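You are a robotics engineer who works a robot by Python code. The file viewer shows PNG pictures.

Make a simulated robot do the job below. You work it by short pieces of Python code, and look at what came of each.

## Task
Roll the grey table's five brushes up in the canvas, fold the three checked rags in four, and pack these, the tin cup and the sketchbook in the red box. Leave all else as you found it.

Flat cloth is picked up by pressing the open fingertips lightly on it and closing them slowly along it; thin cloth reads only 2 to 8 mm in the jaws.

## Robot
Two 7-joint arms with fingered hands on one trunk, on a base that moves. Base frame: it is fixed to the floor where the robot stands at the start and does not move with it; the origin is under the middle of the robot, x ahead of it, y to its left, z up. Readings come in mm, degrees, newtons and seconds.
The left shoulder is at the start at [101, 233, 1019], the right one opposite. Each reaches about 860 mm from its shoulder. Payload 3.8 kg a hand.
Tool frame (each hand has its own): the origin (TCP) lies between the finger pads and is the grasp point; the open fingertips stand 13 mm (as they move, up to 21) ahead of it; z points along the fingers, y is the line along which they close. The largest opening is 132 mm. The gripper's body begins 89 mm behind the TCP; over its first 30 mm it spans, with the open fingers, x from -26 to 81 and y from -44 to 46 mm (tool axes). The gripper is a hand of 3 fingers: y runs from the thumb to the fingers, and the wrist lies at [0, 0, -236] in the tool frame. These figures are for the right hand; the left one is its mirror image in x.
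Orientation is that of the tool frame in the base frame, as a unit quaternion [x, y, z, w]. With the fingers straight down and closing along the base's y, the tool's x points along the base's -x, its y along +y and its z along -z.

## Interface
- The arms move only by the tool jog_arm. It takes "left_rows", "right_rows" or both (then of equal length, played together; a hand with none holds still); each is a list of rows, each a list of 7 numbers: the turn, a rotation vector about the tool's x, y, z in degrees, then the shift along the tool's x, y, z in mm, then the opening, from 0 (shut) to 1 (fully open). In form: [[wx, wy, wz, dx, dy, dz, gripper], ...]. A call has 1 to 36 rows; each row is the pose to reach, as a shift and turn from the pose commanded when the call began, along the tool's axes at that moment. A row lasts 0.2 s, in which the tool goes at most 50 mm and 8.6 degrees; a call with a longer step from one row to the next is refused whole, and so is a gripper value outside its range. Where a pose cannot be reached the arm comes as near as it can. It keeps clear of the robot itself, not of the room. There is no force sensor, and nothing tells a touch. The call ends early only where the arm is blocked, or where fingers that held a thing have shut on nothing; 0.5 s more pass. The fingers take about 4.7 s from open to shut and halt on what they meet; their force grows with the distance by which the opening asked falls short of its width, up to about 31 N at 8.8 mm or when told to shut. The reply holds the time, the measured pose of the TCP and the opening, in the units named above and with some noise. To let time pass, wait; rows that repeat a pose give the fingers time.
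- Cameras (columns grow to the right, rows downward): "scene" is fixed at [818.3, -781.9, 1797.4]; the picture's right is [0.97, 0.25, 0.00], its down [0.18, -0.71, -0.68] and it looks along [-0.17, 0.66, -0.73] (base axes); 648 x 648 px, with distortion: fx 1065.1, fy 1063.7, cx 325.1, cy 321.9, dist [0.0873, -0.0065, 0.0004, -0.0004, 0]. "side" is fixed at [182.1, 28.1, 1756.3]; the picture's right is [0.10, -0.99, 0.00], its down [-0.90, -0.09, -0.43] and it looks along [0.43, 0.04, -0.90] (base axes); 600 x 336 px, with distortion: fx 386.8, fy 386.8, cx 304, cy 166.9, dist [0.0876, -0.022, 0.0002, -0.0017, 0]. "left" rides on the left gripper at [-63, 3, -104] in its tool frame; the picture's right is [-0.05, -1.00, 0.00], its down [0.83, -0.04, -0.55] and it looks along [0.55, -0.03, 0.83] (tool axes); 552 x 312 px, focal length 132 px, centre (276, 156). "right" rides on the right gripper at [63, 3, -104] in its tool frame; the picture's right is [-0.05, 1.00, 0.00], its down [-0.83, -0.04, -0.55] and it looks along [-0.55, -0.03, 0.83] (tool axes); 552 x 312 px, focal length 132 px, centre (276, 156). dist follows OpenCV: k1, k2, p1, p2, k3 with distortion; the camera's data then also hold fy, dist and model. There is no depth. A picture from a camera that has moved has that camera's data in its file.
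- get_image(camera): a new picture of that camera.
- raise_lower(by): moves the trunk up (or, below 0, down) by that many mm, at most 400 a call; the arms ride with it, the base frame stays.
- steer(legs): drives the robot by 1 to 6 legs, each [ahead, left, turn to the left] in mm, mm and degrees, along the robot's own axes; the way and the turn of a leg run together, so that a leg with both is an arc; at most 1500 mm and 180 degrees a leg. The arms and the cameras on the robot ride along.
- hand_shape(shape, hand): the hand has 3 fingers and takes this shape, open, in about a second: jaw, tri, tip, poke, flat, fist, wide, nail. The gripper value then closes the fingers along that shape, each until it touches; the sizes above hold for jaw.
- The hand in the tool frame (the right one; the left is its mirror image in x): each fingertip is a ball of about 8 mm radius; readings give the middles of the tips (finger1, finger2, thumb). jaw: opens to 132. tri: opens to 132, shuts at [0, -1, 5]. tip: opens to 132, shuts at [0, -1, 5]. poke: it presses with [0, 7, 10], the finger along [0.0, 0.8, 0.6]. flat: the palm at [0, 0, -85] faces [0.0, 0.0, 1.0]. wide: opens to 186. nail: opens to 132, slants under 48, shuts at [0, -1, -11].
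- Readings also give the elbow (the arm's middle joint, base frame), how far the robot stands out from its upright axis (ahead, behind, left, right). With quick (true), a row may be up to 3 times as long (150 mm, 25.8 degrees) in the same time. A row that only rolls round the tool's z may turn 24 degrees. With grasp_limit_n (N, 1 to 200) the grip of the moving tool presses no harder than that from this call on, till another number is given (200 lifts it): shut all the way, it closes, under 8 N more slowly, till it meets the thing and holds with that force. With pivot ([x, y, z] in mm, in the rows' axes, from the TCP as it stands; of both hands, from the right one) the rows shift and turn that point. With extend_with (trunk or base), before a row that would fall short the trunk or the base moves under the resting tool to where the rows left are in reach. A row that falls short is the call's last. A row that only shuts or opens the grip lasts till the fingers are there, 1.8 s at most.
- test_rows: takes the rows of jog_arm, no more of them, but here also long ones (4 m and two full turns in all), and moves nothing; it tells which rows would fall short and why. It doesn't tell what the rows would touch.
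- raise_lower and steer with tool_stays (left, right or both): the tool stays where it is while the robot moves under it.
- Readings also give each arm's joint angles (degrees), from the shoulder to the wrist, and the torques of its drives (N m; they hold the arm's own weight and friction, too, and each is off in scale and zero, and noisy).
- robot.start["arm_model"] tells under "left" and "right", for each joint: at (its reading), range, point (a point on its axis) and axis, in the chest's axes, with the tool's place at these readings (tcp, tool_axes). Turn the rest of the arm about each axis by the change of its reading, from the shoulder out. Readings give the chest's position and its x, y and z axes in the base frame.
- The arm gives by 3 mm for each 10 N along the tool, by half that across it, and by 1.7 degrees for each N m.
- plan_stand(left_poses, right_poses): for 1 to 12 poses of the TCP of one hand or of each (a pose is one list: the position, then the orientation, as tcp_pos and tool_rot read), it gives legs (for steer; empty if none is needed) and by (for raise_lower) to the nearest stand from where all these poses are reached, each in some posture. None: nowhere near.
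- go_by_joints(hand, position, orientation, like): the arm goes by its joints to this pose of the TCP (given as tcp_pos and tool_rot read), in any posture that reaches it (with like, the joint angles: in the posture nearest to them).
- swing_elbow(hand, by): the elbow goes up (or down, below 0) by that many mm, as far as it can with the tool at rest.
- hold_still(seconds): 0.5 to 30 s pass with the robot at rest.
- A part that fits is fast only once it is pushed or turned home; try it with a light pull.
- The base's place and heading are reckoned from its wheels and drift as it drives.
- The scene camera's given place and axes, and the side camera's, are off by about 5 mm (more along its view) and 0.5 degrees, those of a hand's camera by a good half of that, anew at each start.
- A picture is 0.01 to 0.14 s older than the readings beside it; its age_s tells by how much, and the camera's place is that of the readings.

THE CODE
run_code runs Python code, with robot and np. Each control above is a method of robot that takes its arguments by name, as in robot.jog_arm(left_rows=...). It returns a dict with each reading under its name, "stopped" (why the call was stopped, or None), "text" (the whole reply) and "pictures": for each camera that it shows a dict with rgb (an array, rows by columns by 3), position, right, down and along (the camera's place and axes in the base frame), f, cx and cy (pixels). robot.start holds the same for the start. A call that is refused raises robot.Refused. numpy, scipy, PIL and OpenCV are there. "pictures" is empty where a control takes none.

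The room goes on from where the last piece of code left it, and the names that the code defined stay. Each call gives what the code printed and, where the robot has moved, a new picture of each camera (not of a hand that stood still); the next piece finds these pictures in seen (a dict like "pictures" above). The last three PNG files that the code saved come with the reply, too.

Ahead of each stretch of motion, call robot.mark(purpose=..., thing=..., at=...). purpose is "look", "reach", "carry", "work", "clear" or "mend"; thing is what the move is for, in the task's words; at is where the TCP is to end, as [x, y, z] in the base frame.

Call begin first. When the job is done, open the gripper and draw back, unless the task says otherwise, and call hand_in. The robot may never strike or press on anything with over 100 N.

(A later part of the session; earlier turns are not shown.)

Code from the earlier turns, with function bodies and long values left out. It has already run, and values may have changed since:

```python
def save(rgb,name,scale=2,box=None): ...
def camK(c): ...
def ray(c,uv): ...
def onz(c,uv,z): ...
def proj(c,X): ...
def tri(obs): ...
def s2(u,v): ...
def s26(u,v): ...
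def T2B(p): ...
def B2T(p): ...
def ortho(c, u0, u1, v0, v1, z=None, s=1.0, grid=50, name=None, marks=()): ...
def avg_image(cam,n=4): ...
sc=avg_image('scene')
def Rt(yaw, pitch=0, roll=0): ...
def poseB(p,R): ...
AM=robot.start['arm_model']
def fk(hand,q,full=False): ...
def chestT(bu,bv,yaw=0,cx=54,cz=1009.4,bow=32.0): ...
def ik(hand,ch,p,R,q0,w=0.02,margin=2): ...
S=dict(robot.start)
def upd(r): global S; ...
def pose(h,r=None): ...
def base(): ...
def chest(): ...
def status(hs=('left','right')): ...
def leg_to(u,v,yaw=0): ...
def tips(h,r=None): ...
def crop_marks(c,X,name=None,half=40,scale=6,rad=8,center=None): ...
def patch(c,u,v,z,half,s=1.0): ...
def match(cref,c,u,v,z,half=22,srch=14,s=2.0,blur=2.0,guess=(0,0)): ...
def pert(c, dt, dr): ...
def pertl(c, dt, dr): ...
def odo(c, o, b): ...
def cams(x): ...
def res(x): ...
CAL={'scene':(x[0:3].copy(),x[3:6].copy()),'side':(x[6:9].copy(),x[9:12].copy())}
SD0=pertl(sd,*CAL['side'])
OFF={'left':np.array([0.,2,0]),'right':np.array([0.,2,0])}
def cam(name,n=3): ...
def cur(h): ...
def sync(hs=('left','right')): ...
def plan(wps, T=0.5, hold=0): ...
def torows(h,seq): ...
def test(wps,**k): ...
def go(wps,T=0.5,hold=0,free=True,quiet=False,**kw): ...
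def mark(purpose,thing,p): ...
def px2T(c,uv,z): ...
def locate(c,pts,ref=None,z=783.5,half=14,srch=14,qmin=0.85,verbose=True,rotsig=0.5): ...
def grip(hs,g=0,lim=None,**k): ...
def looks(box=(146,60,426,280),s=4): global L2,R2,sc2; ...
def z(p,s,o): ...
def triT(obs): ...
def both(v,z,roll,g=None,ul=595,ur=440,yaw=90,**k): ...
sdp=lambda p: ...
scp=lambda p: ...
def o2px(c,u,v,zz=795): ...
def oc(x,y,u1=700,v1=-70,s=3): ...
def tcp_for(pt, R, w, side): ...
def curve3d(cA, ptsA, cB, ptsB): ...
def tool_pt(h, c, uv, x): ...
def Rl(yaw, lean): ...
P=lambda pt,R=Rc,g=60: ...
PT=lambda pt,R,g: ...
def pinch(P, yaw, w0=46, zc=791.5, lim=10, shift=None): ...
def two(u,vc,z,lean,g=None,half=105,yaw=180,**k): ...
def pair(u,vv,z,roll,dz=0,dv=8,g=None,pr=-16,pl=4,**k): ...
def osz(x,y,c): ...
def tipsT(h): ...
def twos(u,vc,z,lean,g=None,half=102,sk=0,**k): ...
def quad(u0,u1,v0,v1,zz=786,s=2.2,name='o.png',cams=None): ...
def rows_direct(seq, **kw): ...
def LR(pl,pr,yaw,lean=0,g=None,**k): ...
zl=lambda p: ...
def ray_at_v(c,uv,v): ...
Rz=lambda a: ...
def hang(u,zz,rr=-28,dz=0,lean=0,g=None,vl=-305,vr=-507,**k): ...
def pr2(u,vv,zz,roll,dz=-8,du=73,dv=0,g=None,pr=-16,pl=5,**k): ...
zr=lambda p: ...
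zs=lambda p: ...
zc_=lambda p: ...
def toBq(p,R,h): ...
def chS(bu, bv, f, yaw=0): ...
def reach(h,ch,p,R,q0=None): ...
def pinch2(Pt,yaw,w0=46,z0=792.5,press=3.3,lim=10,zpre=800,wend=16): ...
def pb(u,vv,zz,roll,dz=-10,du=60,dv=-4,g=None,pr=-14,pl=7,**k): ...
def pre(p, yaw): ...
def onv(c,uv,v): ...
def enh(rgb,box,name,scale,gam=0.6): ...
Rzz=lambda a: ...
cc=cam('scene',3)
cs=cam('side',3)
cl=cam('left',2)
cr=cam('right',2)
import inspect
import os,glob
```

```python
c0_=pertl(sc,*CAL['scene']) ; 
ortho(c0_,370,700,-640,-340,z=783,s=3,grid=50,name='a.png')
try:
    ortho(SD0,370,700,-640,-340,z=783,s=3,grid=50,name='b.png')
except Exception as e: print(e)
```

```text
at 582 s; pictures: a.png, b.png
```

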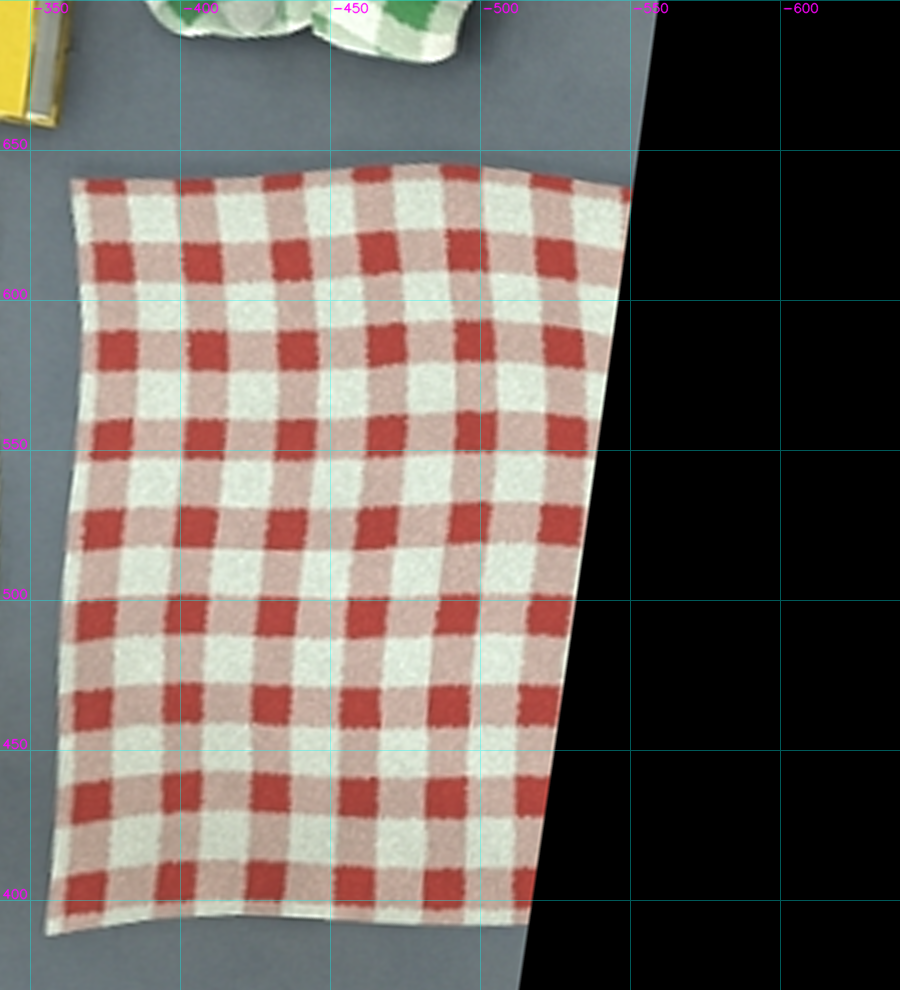

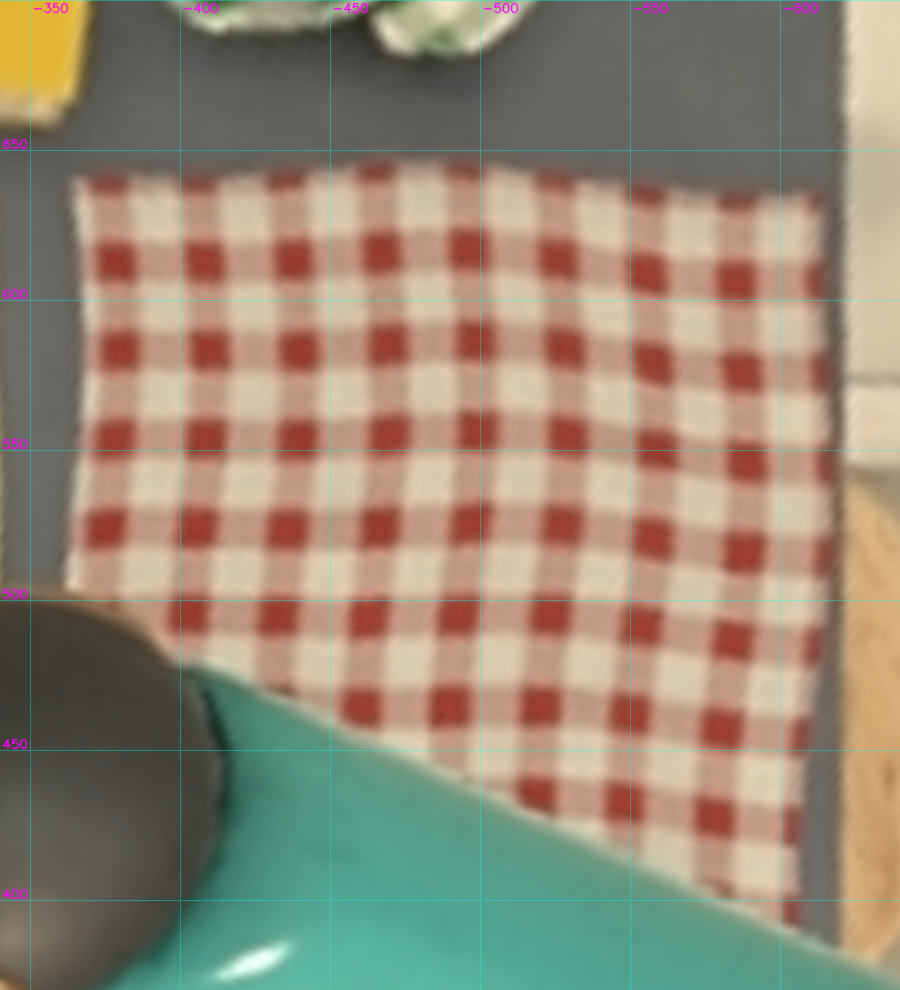

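```python
def sp(x,y): return (260+x/7-.5,200+y/7-.5)
def dp(x,y): return (285+x/12-.5,115+y/12-.5)
def lp_(x,y): return (x/2.4-.5,y/2.4-.5)
for nm_,s_ in (('D',sp(420,975)),('B',sp(750,780)),('A',sp(600,620)),('W',sp(220,610)),('T',sp(900,490))):
    print(nm_)
    for z_ in (860,880,900,920,940,960,980,1000,1020):
        p_=px2T(cc,s_,z_)
        a_=proj(cs,T2B(np.array([p_])))[0]; b_=proj(cl,T2B(np.array([p_])))[0]
        print('  ',np.round(p_),'side',np.round((a_+.5-[285,115])*12),'left',np.round((b_+.5)*2.4))
```

```text
D
   [ 571. -188.  860.] side [402. 679.] left [669. 239.]
   [ 569. -206.  880.] side [490. 626.] left [692. 250.]
   [ 566. -224.  900.] side [581. 572.] left [718. 261.]
   [ 564. -242.  920.] side [676. 516.] left [748. 274.]
   [ 562. -260.  940.] side [774. 458.] left [782. 289.]
   [ 560. -278.  960.] side [875. 397.] left [823. 307.]
   [ 557. -296.  980.] side [981. 334.] left [871. 328.]
   [ 555. -314. 1000.] side [1091.  269.] left [929. 354.]
   [ 553. -332. 1020.] side [1206.  201.] left [1000.  385.]
B
   [ 634. -151.  860.] side [156. 470.] left [622. 139.]
   [ 630. -170.  880.] side [243. 420.] left [647. 146.]
   [ 627. -189.  900.] side [333. 368.] left [675. 154.]
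   [ 623. -208.  920.] side [426. 314.] left [708. 163.]
   [ 619. -226.  940.] side [523. 257.] left [746. 174.]
   [ 616. -245.  960.] side [624. 199.] left [793. 188.]
   [ 612. -264.  980.] side [728. 139.] left [849. 204.]
   [ 609. -283. 1000.] side [837.  75.] left [920. 224.]
   [ 605. -301. 1020.] side [951.  10.] left [1010.  249.]
A
   [ 614. -109.  860.] side [-10. 598.] left [565. 169.]
   [ 611. -128.  880.] side [ 79. 546.] left [585. 177.]
   [ 607. -148.  900.] side [171. 493.] left [609. 186.]
   [ 604. -168.  920.] side [266. 437.] left [636. 197.]
   [ 601. -187.  940.] side [365. 380.] left [668. 209.]
   [ 598. -207.  960.] side [468. 321.] left [706. 224.]
   [ 595. -227.  980.] side [574. 259.] left [752. 242.]
   [ 592. -246. 1000.] side [685. 194.] left [809. 263.]
   [ 589. -266. 1020.] side [800. 127.] left [880. 291.]
W
   [547. -97. 860.] side [ 14. 887.] left [560. 261.]
   [ 546. -116.  880.] side [106. 833.] left [577. 272.]
   [ 544. -136.  900.] side [200. 776.] left [597. 284.]
   [ 542. -156.  920.] side [298. 718.] left [619. 297.]
   [ 540. -176.  940.] side [400. 658.] left [645. 313.]
   [ 539. -196.  960.] side [505. 595.] left [675. 331.]
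   [ 537. -216.  980.] side [615. 530.] left [710. 352.]
   [ 535. -236. 1000.] side [728. 462.] left [753. 377.]
   [ 533. -256. 1020.] side [847. 392.] left [804. 408.]
T
   [672. -84. 860.] side [-188.  396.] left [514.  55.]
   [ 668. -104.  880.] side [-100.  346.] left [535.  58.]
   [ 663. -124.  900.] side [ -9. 295.] left [560.  62.]
   [ 659. -144.  920.] side [ 85. 241.] left [590.  66.]
   [ 655. -164.  940.] side [183. 186.] left [625.  72.]
   [ 650. -185.  960.] side [284. 129.] left [668.  78.]
   [ 646. -205.  980.] side [390.  69.] left [722.  86.]
   [ 641. -225. 1000.] side [499.   7.] left [791.  97.]
   [ 637. -245. 1020.] side [613. -58.] left [883. 110.]
at 582 s; pictures: none, as the robot has not moved
```

```python
def Rzy(z,y):
    z=np.array(z,float);z/=np.linalg.norm(z);y=np.array(y,float);y-=z*(y@z);y/=np.linalg.norm(y);return np.stack([np.cross(y,z),y,z],1)
def Rs(az,el,side=1):
    # tool z toward azimuth az (from +u), elevation el; tool y horizontal, to the left of z (side=1) or right (-1)
    a,e=np.radians([az,el]);return Rzy([np.cos(a)*np.cos(e),np.sin(a)*np.cos(e),np.sin(e)],side*np.array([-np.sin(a),np.cos(a),0]))
CH=chest(); print(CH)
print(AM['right']['range'],AM['left']['range'])
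qR0=np.array(S['right_joint angles']);qL0=np.array(S['left_joint angles'])
def ikp(h,seq,q0=None):
    q=np.array(S[h+'_joint angles']) if q0 is None else q0
    for p,R in seq:
        q,e,er,el=ik(h,CH,np.array(p,float)+OFF[h],R,q)
        print(h,np.round(p),'e %.1f er %.1f'%(e,er),np.round(q),'elbow',np.round(el))
    return q
for az in (30,45,60):
  for side in (1,-1):
    print('az',az,'side',side)
    D_=np.array([560,-250,950.]); R_=Rs(az,5,side)
    ikp('right',[(D_-R_[:,2]*120,Rs(az,-30,side)),(D_-R_[:,2]*60,R_),(D_,R_),([540,-330,1050],Rs(az,-45,side)),([520,-350,1150],Rs(az,-80,side))])
```

```text
(array([ 136.9,  -92.2, 1176. ]), array([[ 0.8,  0.5,  0.1],
       [-0.5,  0.8, -0.1],
       [-0.2,  0. ,  1. ]]))
[[-66.0, 170.0], [-23.0, 147.0], [-147.0, 147.0], [2.0, 144.0], [-164.0, 164.0], [-115.0, 115.0], [-172.0, 172.0]] [[-66.0, 170.0], [-23.0, 147.0], [-147.0, 147.0], [2.0, 144.0], [-164.0, 164.0], [-115.0, 115.0], [-172.0, 172.0]]
az 30 side 1
right [ 456. -310.  940.] e 0.0 er 0.0 [ 62.  65. -73. 137.  25. -31. -41.] elbow [  83. -629. 1110.]
right [ 508. -280.  945.] e 0.0 er 0.0 [ 59.  52. -89. 117. -84. -34.  50.] elbow [ 124. -599. 1048.]
right [ 560. -250.  950.] e 0.0 er 0.0 [ 63.  43. -87. 109. -77. -33.  45.] elbow [ 173. -575. 1038.]
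right [ 540 -330 1050] e 0.0 er 0.0 [ 89.  58. -67. 119.  78. -49. -66.] elbow [ 174. -611. 1207.]
right [ 520 -350 1150] e 0.0 er 0.0 [113.  44. -66.  90. 107. -93. -79.] elbow [ 252. -538. 1305.]
az 30 side -1
right [ 456. -310.  940.] e 0.0 er 0.0 [ 29.  42. -32. 135.  49. -56.  94.] elbow [  37. -542.  945.]
right [ 508. -280.  945.] e 0.0 er 0.0 [ 28.  41. -51. 116.  41.   2.  88.] elbow [  38. -529.  933.]
right [ 560. -250.  950.] e 0.0 er 0.0 [ 46.  39. -67. 109. 101.  15.  36.] elbow [ 124. -548.  970.]
right [ 540 -330 1050] e 0.0 er 0.0 [ 142.   49. -134.  119.  141.    0.   75.] elbow [ 193. -502. 1417.]
right [ 520 -350 1150] e 0.0 er 0.0 [ 153.   39. -128.   90.  154.  -60.   73.] elbow [ 203. -428. 1460.]
az 45 side 1
right [ 475. -335.  940.] e 0.0 er 0.0 [  66.   67.  -73.  122.   93.  -19. -112.] elbow [  87. -632. 1131.]
right [ 518. -292.  945.] e 0.0 er 0.0 [ 67.  53. -93. 104.  58.  35. -85.] elbow [ 146. -605. 1082.]
right [ 560. -250.  950.] e 0.0 er 0.0 [ 68.  44. -89. 100.  62.  29. -88.] elbow [ 185. -581. 1063.]
right [ 540 -330 1050] e 0.0 er 0.0 [  98.   60.  -79.  111.  106.  -39. -100.] elbow [ 173. -607. 1245.]
right [ 520 -350 1150] e 0.0 er 0.0 [ 122.   47.  -82.   88.  119.  -84. -100.] elbow [ 235. -527. 1349.]
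az 45 side -1
right [ 475. -335.  940.] e 0.0 er 0.0 [  88.   68. -100.  122.  137.   -3.   30.] elbow [ 121. -629. 1205.]
right [ 518. -292.  945.] e 0.0 er 0.0 [ 35.  41. -47. 104. 150. -24. -14.] elbow [  68. -545.  951.]
right [ 560. -250.  950.] e 0.0 er 0.0 [ 41.  34. -52.  99. 149. -19. -13.] elbow [ 118. -528.  947.]
right [ 540 -330 1050] e 0.0 er 0.0 [ 90.  58. -68. 111. 100. -46.  82.] elbow [ 174. -611. 1210.]
right [ 520 -350 1150] e 0.0 er 0.0 [117.  45. -73.  88. 113. -89.  83.] elbow [ 245. -535. 1323.]
az 60 side 1
right [ 500. -354.  940.] e 0.0 er 0.0 [  55.   53.  -48.  102.  114.  -50. -146.] elbow [ 110. -605. 1054.]
right [ 530. -302.  945.] e 0.0 er 0.0 [  32.   17.  -16.   86.  113.  -68. -170.] elbow [ 121. -449.  894.]
right [ 560. -250.  950.] e 0.0 er 0.0 [  34.   12.  -21.   85.  109.  -63. -169.] elbow [ 148. -426.  893.]
right [ 540 -330 1050] e 0.0 er 0.0 [  66.   34.  -27.   99.   89.  -86. -118.] elbow [ 219. -555. 1056.]
right [ 520 -350 1150] e 0.0 er 0.0 [  98.   33.  -41.   85.   94. -113. -108.] elbow [ 290. -524. 1223.]
az 60 side -1
right [ 500. -354.  940.] e 0.0 er 0.0 [ 73.  61. -76. 103. 138. -35.  18.] elbow [ 128. -625. 1139.]
right [ 530. -302.  945.] e 0.0 er 0.0 [ 46.  39. -51.  87. 156. -47. -14.] elbow [ 123. -554.  977.]
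right [ 560. -250.  950.] e 0.0 er 0.0 [ 49.  33. -54.  86. 154. -41. -13.] elbow [ 159. -533.  971.]
right [ 540 -330 1050] e 0.0 er 0.0 [ 95.  57. -75. 101. 123. -49.  51.] elbow [ 188. -603. 1229.]
right [ 520 -350 1150] e 0.0 er 0.0 [123.  46. -83.  86. 122. -85.  63.] elbow [ 238. -524. 1350.]
at 582 s; pictures: none, as the robot has not moved
```

```python
AZ=55
Rp_=Rs(AZ,0,1); Dg=np.array([560,-260,945.])
wps=[{'left':([546,-220,1045],Rl(118,-2),None),'right':([400,-440,945],Rs(20,-55,1),48)},
     {'left':([533,-250,1056],Rl(90+AZ,-2),None),'right':(Dg-Rp_[:,2]*75,Rp_,54)}]
# direct slerp for comparison
wps=[{'left':([533,-250,1056],Rl(90+AZ,-2),None),'right':(Dg-Rp_[:,2]*75,Rp_,54)}]
test(wps+[{'right':(Dg,Rp_,54)}],T=0.6)
P_=plan(wps,T=0.6)
ikp('right',[(p-OFF['right'],R) for p,R,g in P_['right'][::2]]+[(Dg,Rp_)])
ikp('left',[(p-OFF['left'],R) for p,R,g in P_['left'][::6]])
```

```text
20 rows: every row is in reach
left fingertips at the last pose, as now bent (base frame): [[587.0, -14.0, 1056.0], [580.0, -37.0, 1056.0], [599.0, -29.0, 1059.0]]
right fingertips at the last pose, as now bent (base frame): [[589.0, -17.0, 933.0], [589.0, -17.0, 957.0], [647.0, -33.0, 945.0]]
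right [ 287. -526.  931.] e 0.0 er 0.0 [ 93.  88. -90. 130.  92. -71. -21.] elbow [  19. -630. 1259.]
right [ 308. -508.  932.] e 0.0 er 0.0 [ 91.  90. -89. 134.  87. -63. -23.] elbow [   9. -629. 1258.]
right [ 339. -480.  934.] e 0.0 er 0.0 [ 87.  91. -88. 138.  78. -49. -28.] elbow [  -1. -629. 1252.]
right [ 370. -452.  936.] e 0.0 er 0.0 [ 82.  91. -88. 139.  68. -34. -32.] elbow [  -4. -631. 1239.]
right [ 401. -425.  938.] e 0.0 er 0.0 [ 75.  87. -86. 136.  56. -20. -36.] elbow [   4. -635. 1215.]
right [ 432. -397.  940.] e 0.0 er 0.0 [ 69.  82. -84. 130.  48.  -6. -42.] elbow [  23. -639. 1183.]
right [ 463. -370.  942.] e 0.0 er 0.0 [ 68.  73. -87. 121.  40.  10. -47.] elbow [  58. -638. 1154.]
right [ 494. -342.  944.] e 0.0 er 0.0 [ 69.  63. -89. 108.  33.  26. -50.] elbow [ 105. -627. 1123.]
right [ 514. -324.  945.] e 0.0 er 0.0 [ 69.  56. -89.  98.  28.  37. -52.] elbow [ 140. -613. 1102.]
right [ 560. -260.  945.] e 0.0 er 0.0 [ 71.  44. -87.  93.  29.  31. -53.] elbow [ 192. -583. 1077.]
left [ 560. -191. 1030.] e 0.0 er 0.0 [ 94.  60. -63. 112. -79.  98.  17.] elbow [ 622.   94. 1234.]
left [ 550. -212. 1039.] e 0.0 er 0.0 [ 97.  57. -65. 110. -78.  98.  38.] elbow [ 621.   72. 1241.]
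left [ 539. -236. 1050.] e 0.0 er 0.0 [100.  53. -66. 106. -76.  98.  61.] elbow [ 617.   49. 1251.]
at 582 s; pictures: scene, side
```

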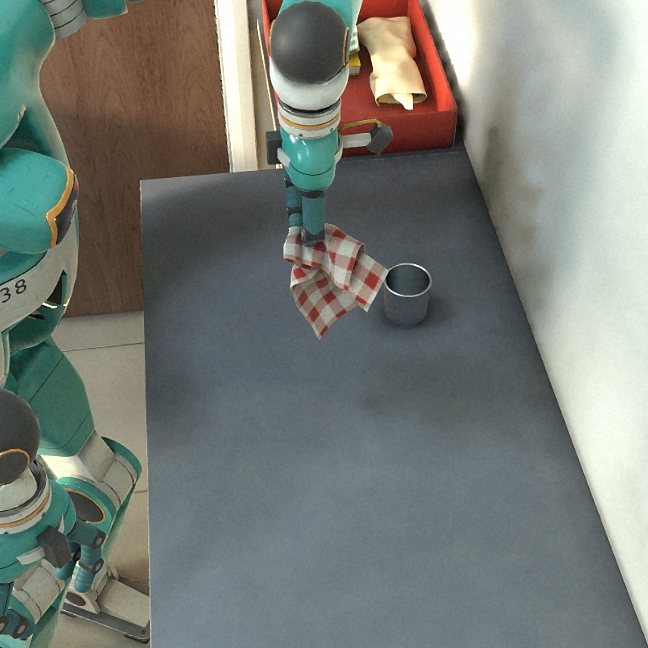

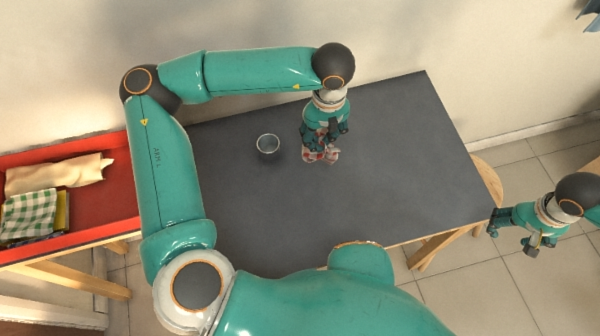

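```python
mark('mend','red checked rag',Dg)
go(wps,T=0.6)
cc=cam('scene',3); cs=cam('side',3); cl=cam('left',2); cr=cam('right',3)
save(cr['rgb'],'a.png',2.4)
enh(cc['rgb'],(220,220,400,400),'b.png',6,1.0)
enh(cs['rgb'],(300,110,420,220),'c.png',9,0.8)
```

```text
t=585.7 rows=18 left at [ 532.9 -249.6 1056.1] err [-0.1  0.4  0.1] [-0.3 -0.2 -0.1] w 4.2 tips [[-12.1, 7.4, 4.8], [12.2, 8.8, 4.7], [0.3, -6.8, 2.2]] q [101.2, 51.1, -66.3, 104.5, -75.8, 97.4, 74.4]
t=585.7 rows=18 right at [ 516.9 -322.3  944.7] err [-0.1 -0.9 -0.3] [ 0.2 -0.1  0.1] w 52.6 tips [[12.0, 34.6, 5.6], [-11.9, 33.9, 4.7], [0.5, -36.8, 4.3]] q [69.2, 54.5, -88.9, 95.6, 27.0, 39.1, -51.6]
at 586 s; pictures: scene, right, left, side, a.png, b.png, c.png
```

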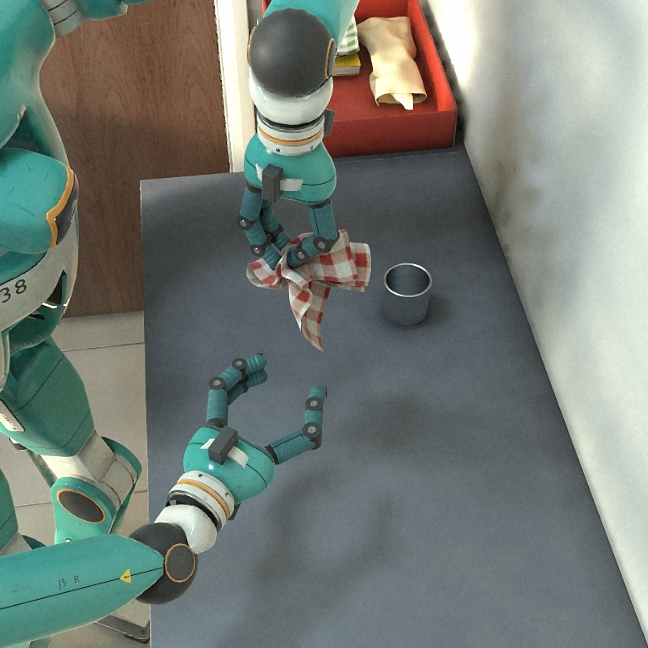

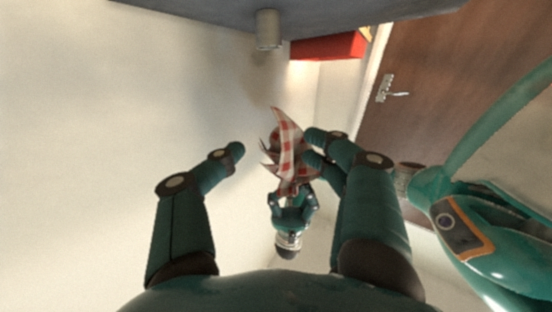

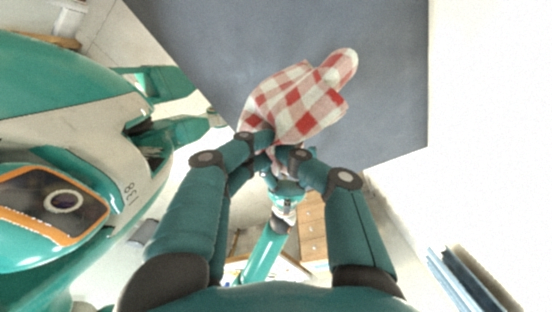

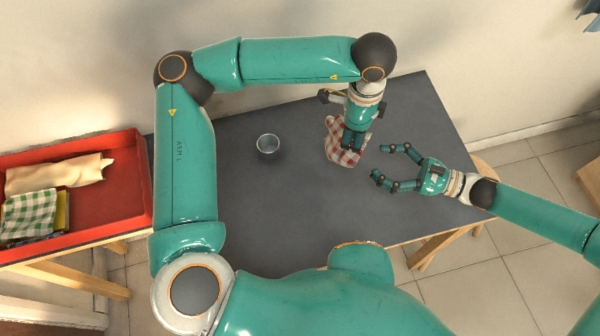

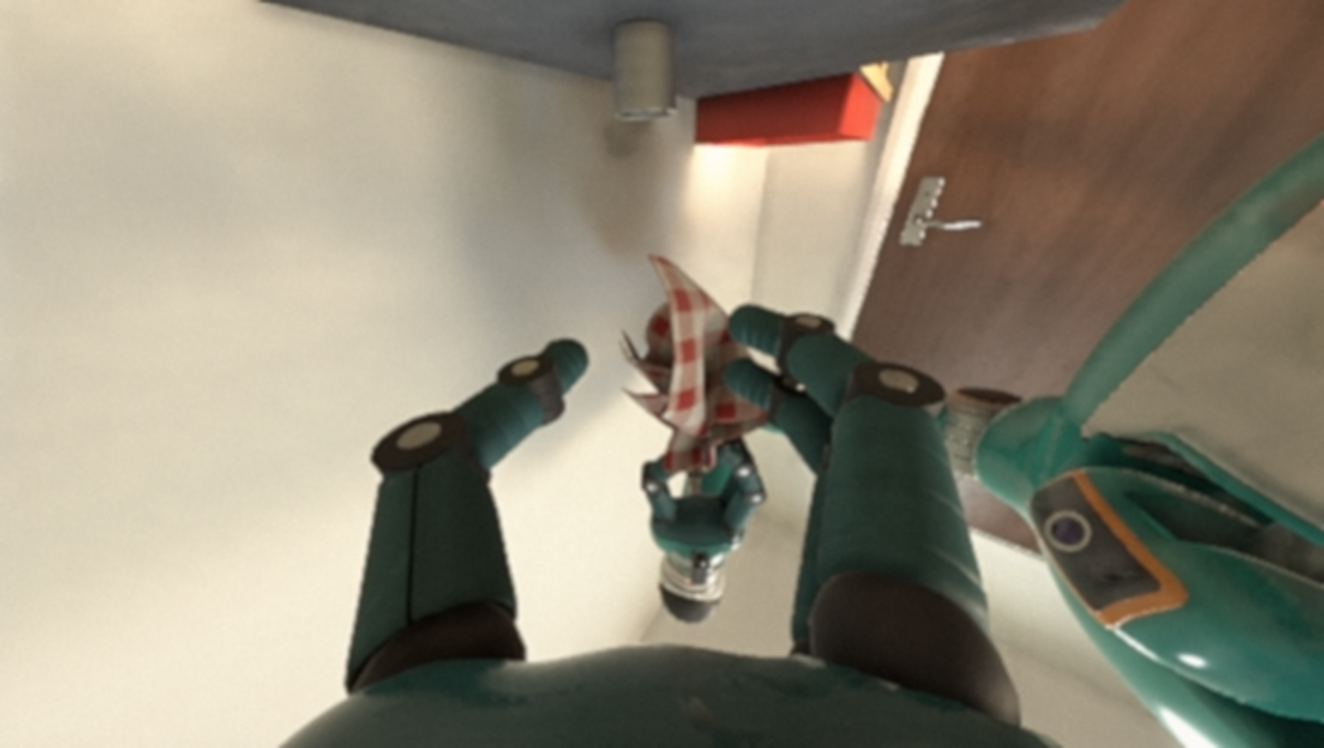

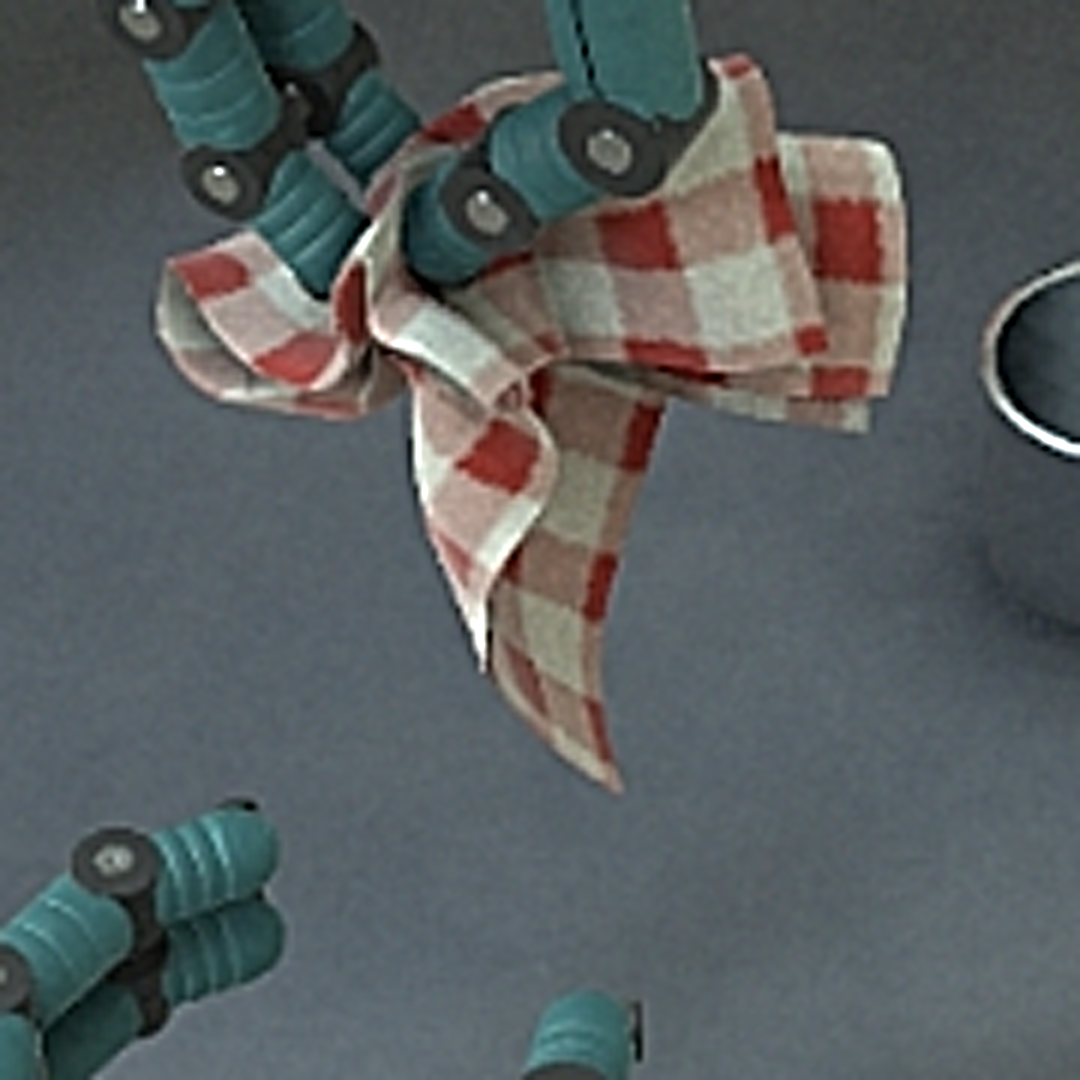

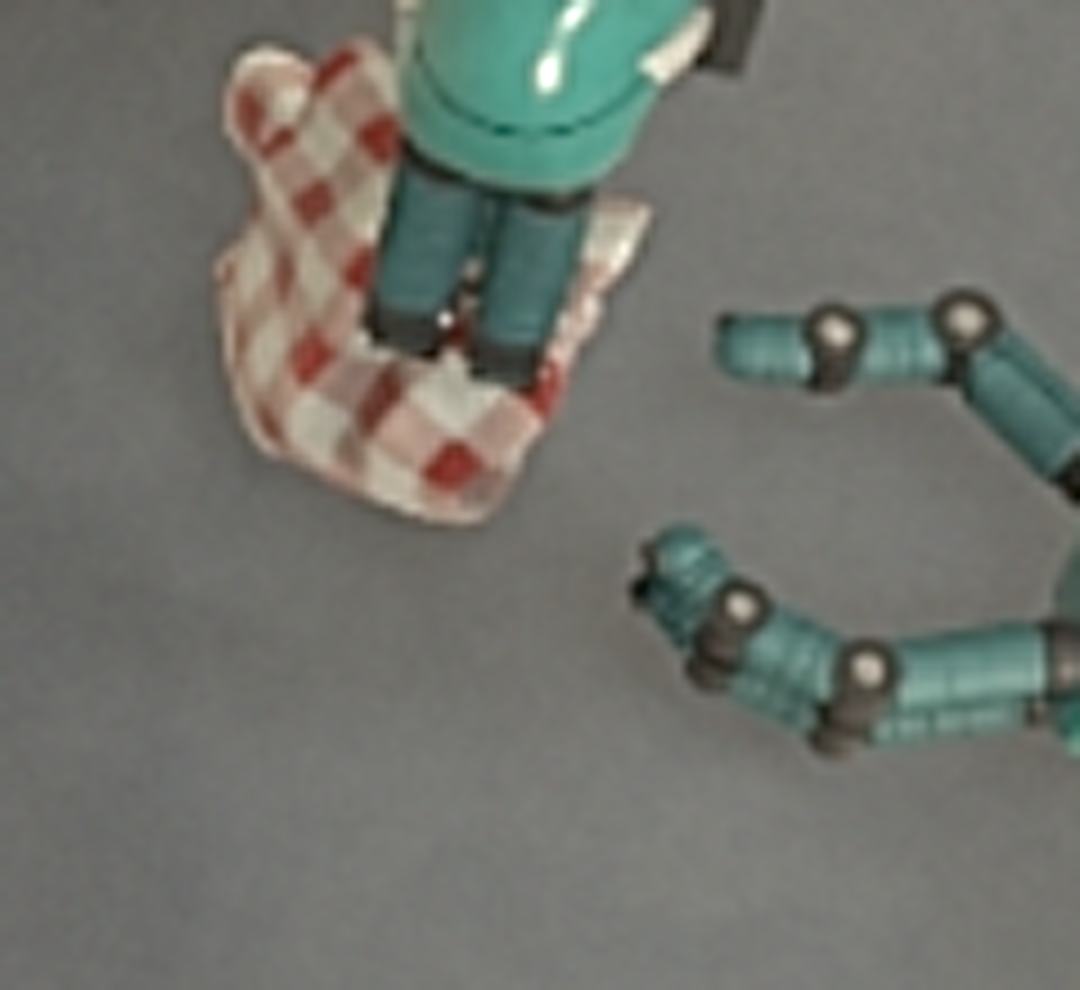

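```python
def sp(x,y): return (220+x/6-.5,220+y/6-.5)
def rp_(x,y): return (x/2.4-.5,y/2.4-.5)
enh(cr['rgb'],(235,90,335,200),'a.png',10,0.8)
Dt,e=triT([(cc,sp(620,795)),(cr,rp_(649,255))]);print(Dt,e)
print(triT([(cc,sp(487,672)),(cr,rp_(668,400))]))
print(tipsT('right'))
for t_ in tipsT('right'):
    print(proj(cc,T2B(np.array([t_])))[0], (proj(cc,T2B(np.array([t_])))[0]+.5-220)*6,(proj(cr,T2B(np.array([t_])))[0]+.5)*2.4)
```

```text
[ 565.4 -265.1  922.5] [0.8, 0.8]
(array([ 538.3, -293.7,  991.4]), [0.0, 0.0])
[[ 491.7 -297.9  932.7]
 [ 491.8 -299.1  956.6]
 [ 549.6 -339.8  944.2]]
[258.7 376.4] [235.4 941.2] [757.2 322.7]
[257.7 362.5] [229.1 857.9] [749.6 377.2]
[317.9 393.9] [ 590.3 1046.2] [573.5 359.7]
at 586 s; pictures: a.png
```

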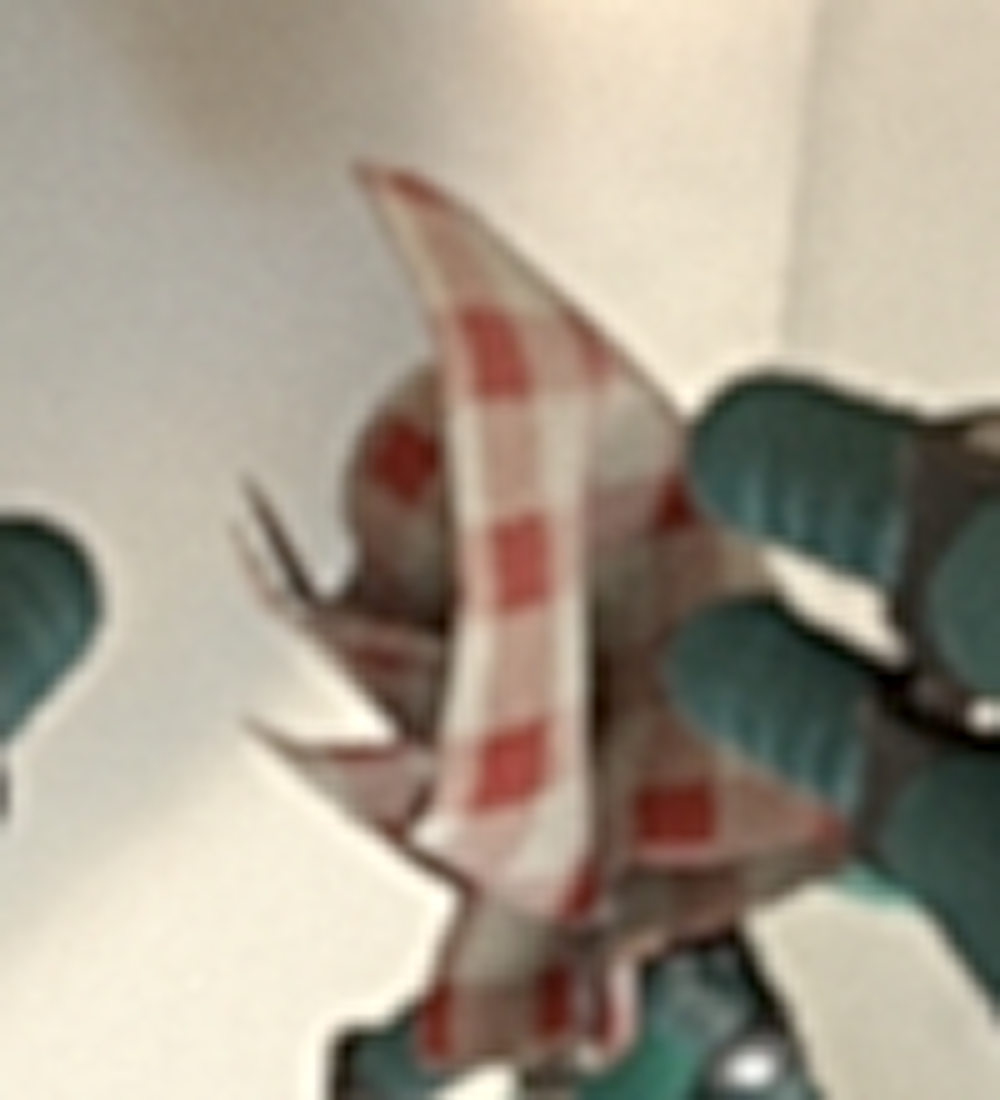

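```python
def rq(x,y): return (235+x/10-.5,90+y/10-.5)
for a_,b_ in (((528,682),(497,355)),((598,590),(595,362)),((597,733),(405,187)),((553,632),(560,340))):
    p_,e=triT([(cc,sp(*a_)),(cr,rq(*b_))]);print(p_,e,'tool',Rp_.T@(p_-Dg))
print(Rp_.T@(Dt-Dg))
```

```text
[ 549.4 -257.7  948.1] [0.2, 0.2] tool [-3.1 10.  -4.2]
[ 555.7 -237.2  954.6] [9.5, 9.5] tool [-9.6 16.6 16.2]
[ 563.5 -255.2  928. ] [1.8, 1.8] tool [17.  -0.1  6. ]
[ 551.6 -244.6  949.4] [4.1, 4.1] tool [-4.4 15.7  7.8]
[22.5 -7.3 -1.1]
at 586 s; pictures: none, as the robot has not moved
```

```python
Dg2=Dg+Rp_@np.array([-4.5,8,0.])
mark('mend','red checked rag',Dg2)
go([{'right':(Dg2,Rp_,48),'v':120},{'right':(Dg2,Rp_,18)}],T=0.3)
grip('right',0,12)
cc=cam('scene',3); cr=cam('right',3)
enh(cr['rgb'],(215,80,355,220),'a.png',7,0.8)
enh(cc['rgb'],(220,220,400,400),'b.png',6,1.0)
up1=[{'right':([505,-330,1010],Rs(58,-45,1),None),'left':([548,-235,1030],Rl(150,-2),None)}]
up2=[{'right':([515,-350,1140],Rs(85,-85,1),None),'left':([560,-150,1030],Rl(170,-2),50)}]
P_=plan(up1+up2,T=0.5)
ikp('right',[(p-OFF['right'],R) for p,R,g in P_['right'][::2]])
```

```text
t=589.2 rows=10 right at [ 553.5 -255.9  949.7] err [ 0.  -0.5  0.2] [ 0.2 -0.  -0. ] w 18.6 tips [[12.2, 16.6, 4.5], [-12.2, 18.3, 5.4], [0.5, -17.4, 4.0]] q [70.2, 45.3, -86.4, 95.3, 30.4, 29.7, -54.7]
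t=591.4 rows=1 right at [ 553.5 -255.9  949.7] err [ 0.  -0.3  0.1] [ 0.1 -0.1 -0.1] w 0.0 tips [[12.1, 4.0, 6.1], [-11.4, 5.1, 5.8], [-0.7, -6.3, 5.2]] q [70.2, 45.3, -86.4, 95.3, 30.4, 29.7, -54.7]
right [ 552. -258.  952.] e 0.0 er 0.0 [ 72.  46. -88.  97.  30.  28. -53.] elbow [ 187. -590. 1089.]
right [ 538. -279.  969.] e 0.0 er 0.0 [ 87.  54. -98. 104.  29.  22. -44.] elbow [ 188. -605. 1171.]
right [ 521. -306.  991.] e 0.0 er 0.0 [ 112.   56. -118.  109.   25.   20.  -28.] elbow [ 197. -584. 1289.]
right [ 508. -328. 1014.] e 0.0 er 0.0 [ 134.   50. -136.  109.   21.   26.  -14.] elbow [ 206. -526. 1381.]
right [ 507. -335. 1042.] e 0.0 er 0.0 [ 144.   42. -142.  104.   16.   35.   -8.] elbow [ 214. -475. 1424.]
right [ 510. -339. 1071.] e 0.0 er 0.0 [ 151.   37. -145.   98.   10.   44.   -3.] elbow [ 218. -433. 1447.]
right [ 512. -344. 1100.] e 0.0 er 0.0 [ 154.   32. -145.   92.    3.   54.    1.] elbow [ 222. -402. 1459.]
right [ 514. -348. 1128.] e 0.0 er 0.0 [ 157.   28. -145.   85.   -2.   63.    2.] elbow [ 227. -372. 1465.]
right [ 515. -350. 1140.] e 0.0 er 0.0 [ 158.   26. -145.   82.   -4.   67.    2.] elbow [ 229. -360. 1465.]
at 592 s; pictures: scene, right, side, a.png, b.png
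```

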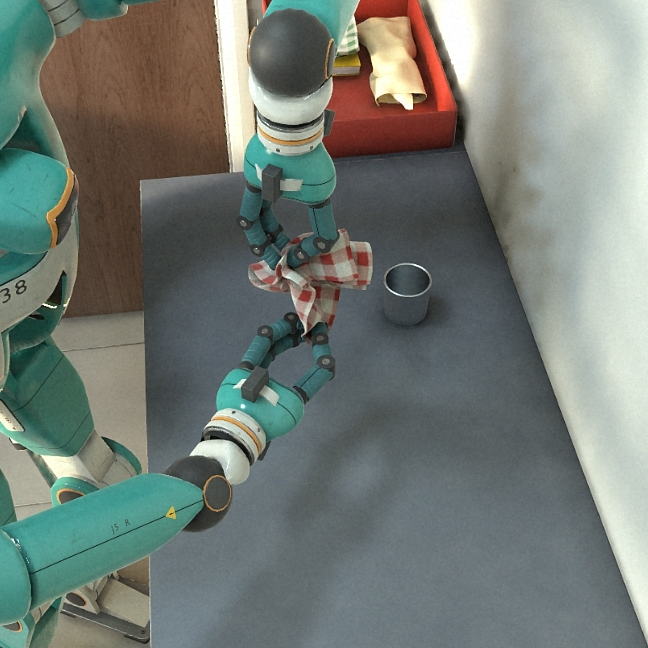

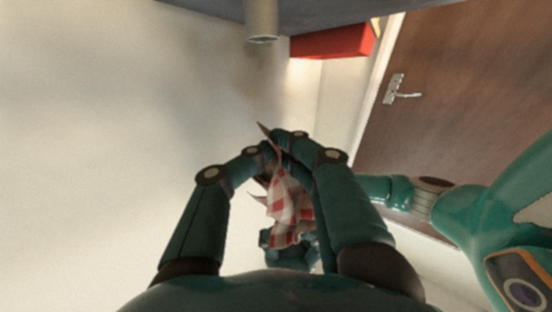

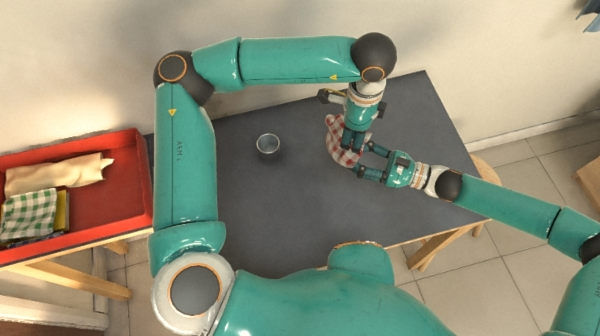

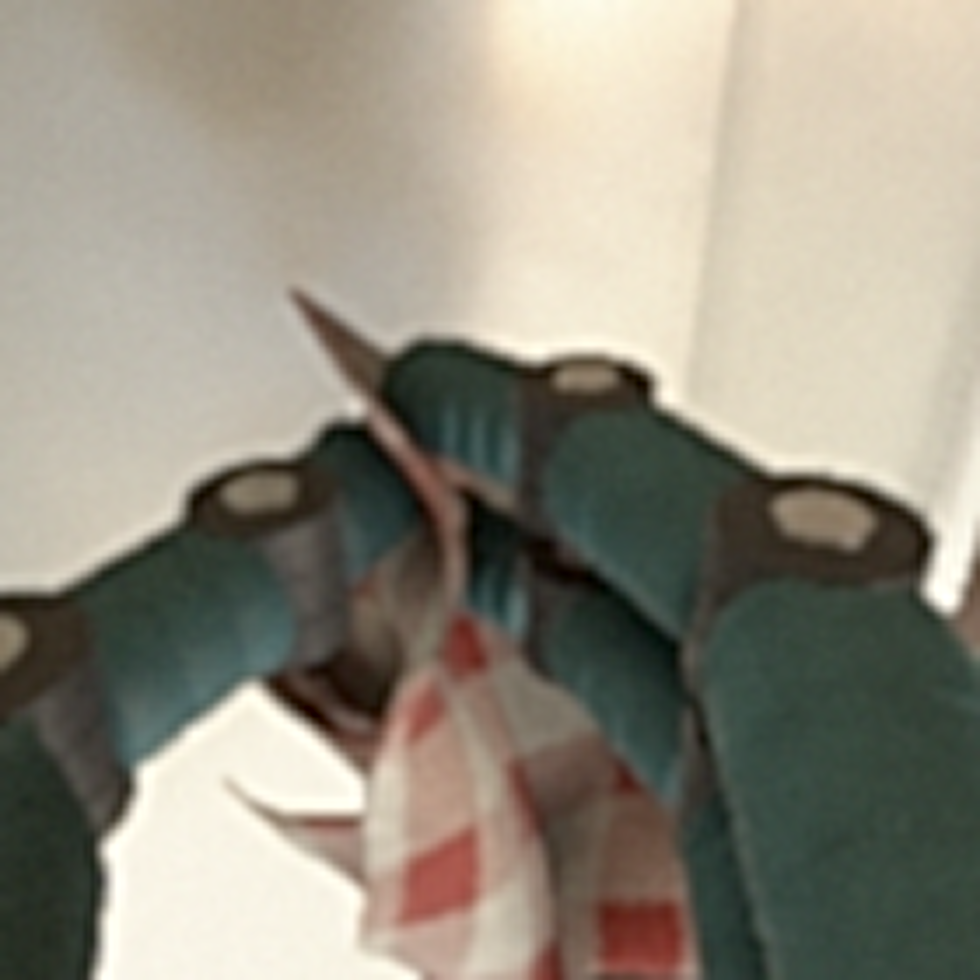

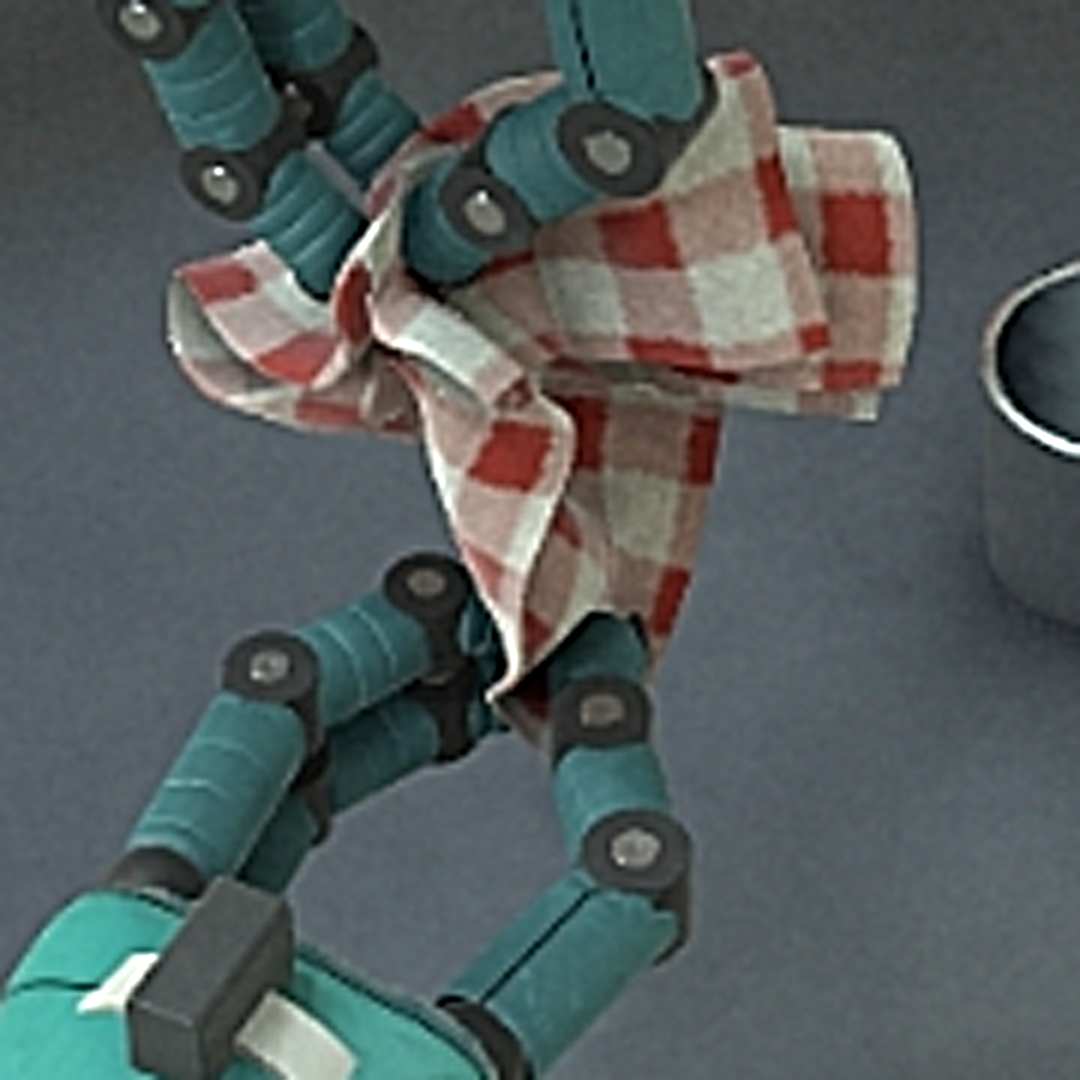

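```python
up1=[{'right':([500,-332,1005],Rs(58,-45,1),None),'left':([548,-237,1030],Rl(150,-2),None)}]
up2=[{'right':([515,-350,1140],Rs(85,-85,1),None),'left':([560,-150,1030],Rl(170,-2),None)}]
r=test(up1+up2,T=0.5)
if 'every row' in r['text']:
    mark('mend','red checked rag',[500,-332,1005])
    go(up1,T=0.5,grasp_limit_n=18)
    cc=cam('scene',3); cr=cam('right',3)
    enh(cr['rgb'],(195,60,375,240),'a.png',6,0.8)
    enh(cc['rgb'],(200,220,400,420),'b.png',5,1.0)
    status()
```

```text
14 rows: every row is in reach
left fingertips at the last pose, as now bent (base frame): [[569.0, 85.0, 1030.0], [573.0, 61.0, 1030.0], [586.0, 76.0, 1033.0]]
right fingertips at the last pose, as now bent (base frame): [[609.0, -142.0, 1133.0], [601.0, -119.0, 1135.0], [615.0, -127.0, 1135.0]]
t=593.5 rows=8 left at [ 547.8 -236.9 1030. ] err [-0.2  0.1  0. ] [-0.3  0.1 -0.1] w 3.4 tips [[-12.4, 7.7, 3.5], [12.2, 8.8, 4.7], [0.2, -6.3, 2.5]] q [98.0, 53.7, -67.4, 106.1, -78.0, 95.1, 77.0]
t=593.5 rows=8 right at [ 500.  -332.  1004.6] err [-0.   0.  -0.4] [ 0.1  0.2 -0.4] w 0.0 tips [[11.5, 3.1, 4.9], [-12.4, 4.1, 6.2], [-0.2, -5.2, 4.2]] q [132.1, 51.6, -134.7, 110.6, 18.2, 23.9, -12.3]
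t 593.5 base [143.2 -95.3 -32.5] chest [ 137.2  -92.2 1175.6] bow 9.8 [-472.0, 9.0]
left [ 553.6 -234.4 1035.3] y [-0.86, 0.5, 0.03] z [-0.03, 0.01, -1.0] w 3.4 q [98.0, 53.7, -67.4, 106.1, -78.0, 95.1, 77.0] tips [[-12.4, 7.7, 3.5], [12.2, 8.8, 4.7], [0.2, -6.3, 2.5]]
right [ 501.  -330.  1004.6] y [-0.84, 0.54, 0.0] z [0.38, 0.6, -0.71] w 0.0 q [132.1, 51.6, -134.7, 110.6, 18.2, 23.9, -12.3] tips [[11.5, 3.1, 4.9], [-12.4, 4.1, 6.2], [-0.2, -5.2, 4.2]]
at 594 s; pictures: scene, right, left, side, a.png, b.png
```

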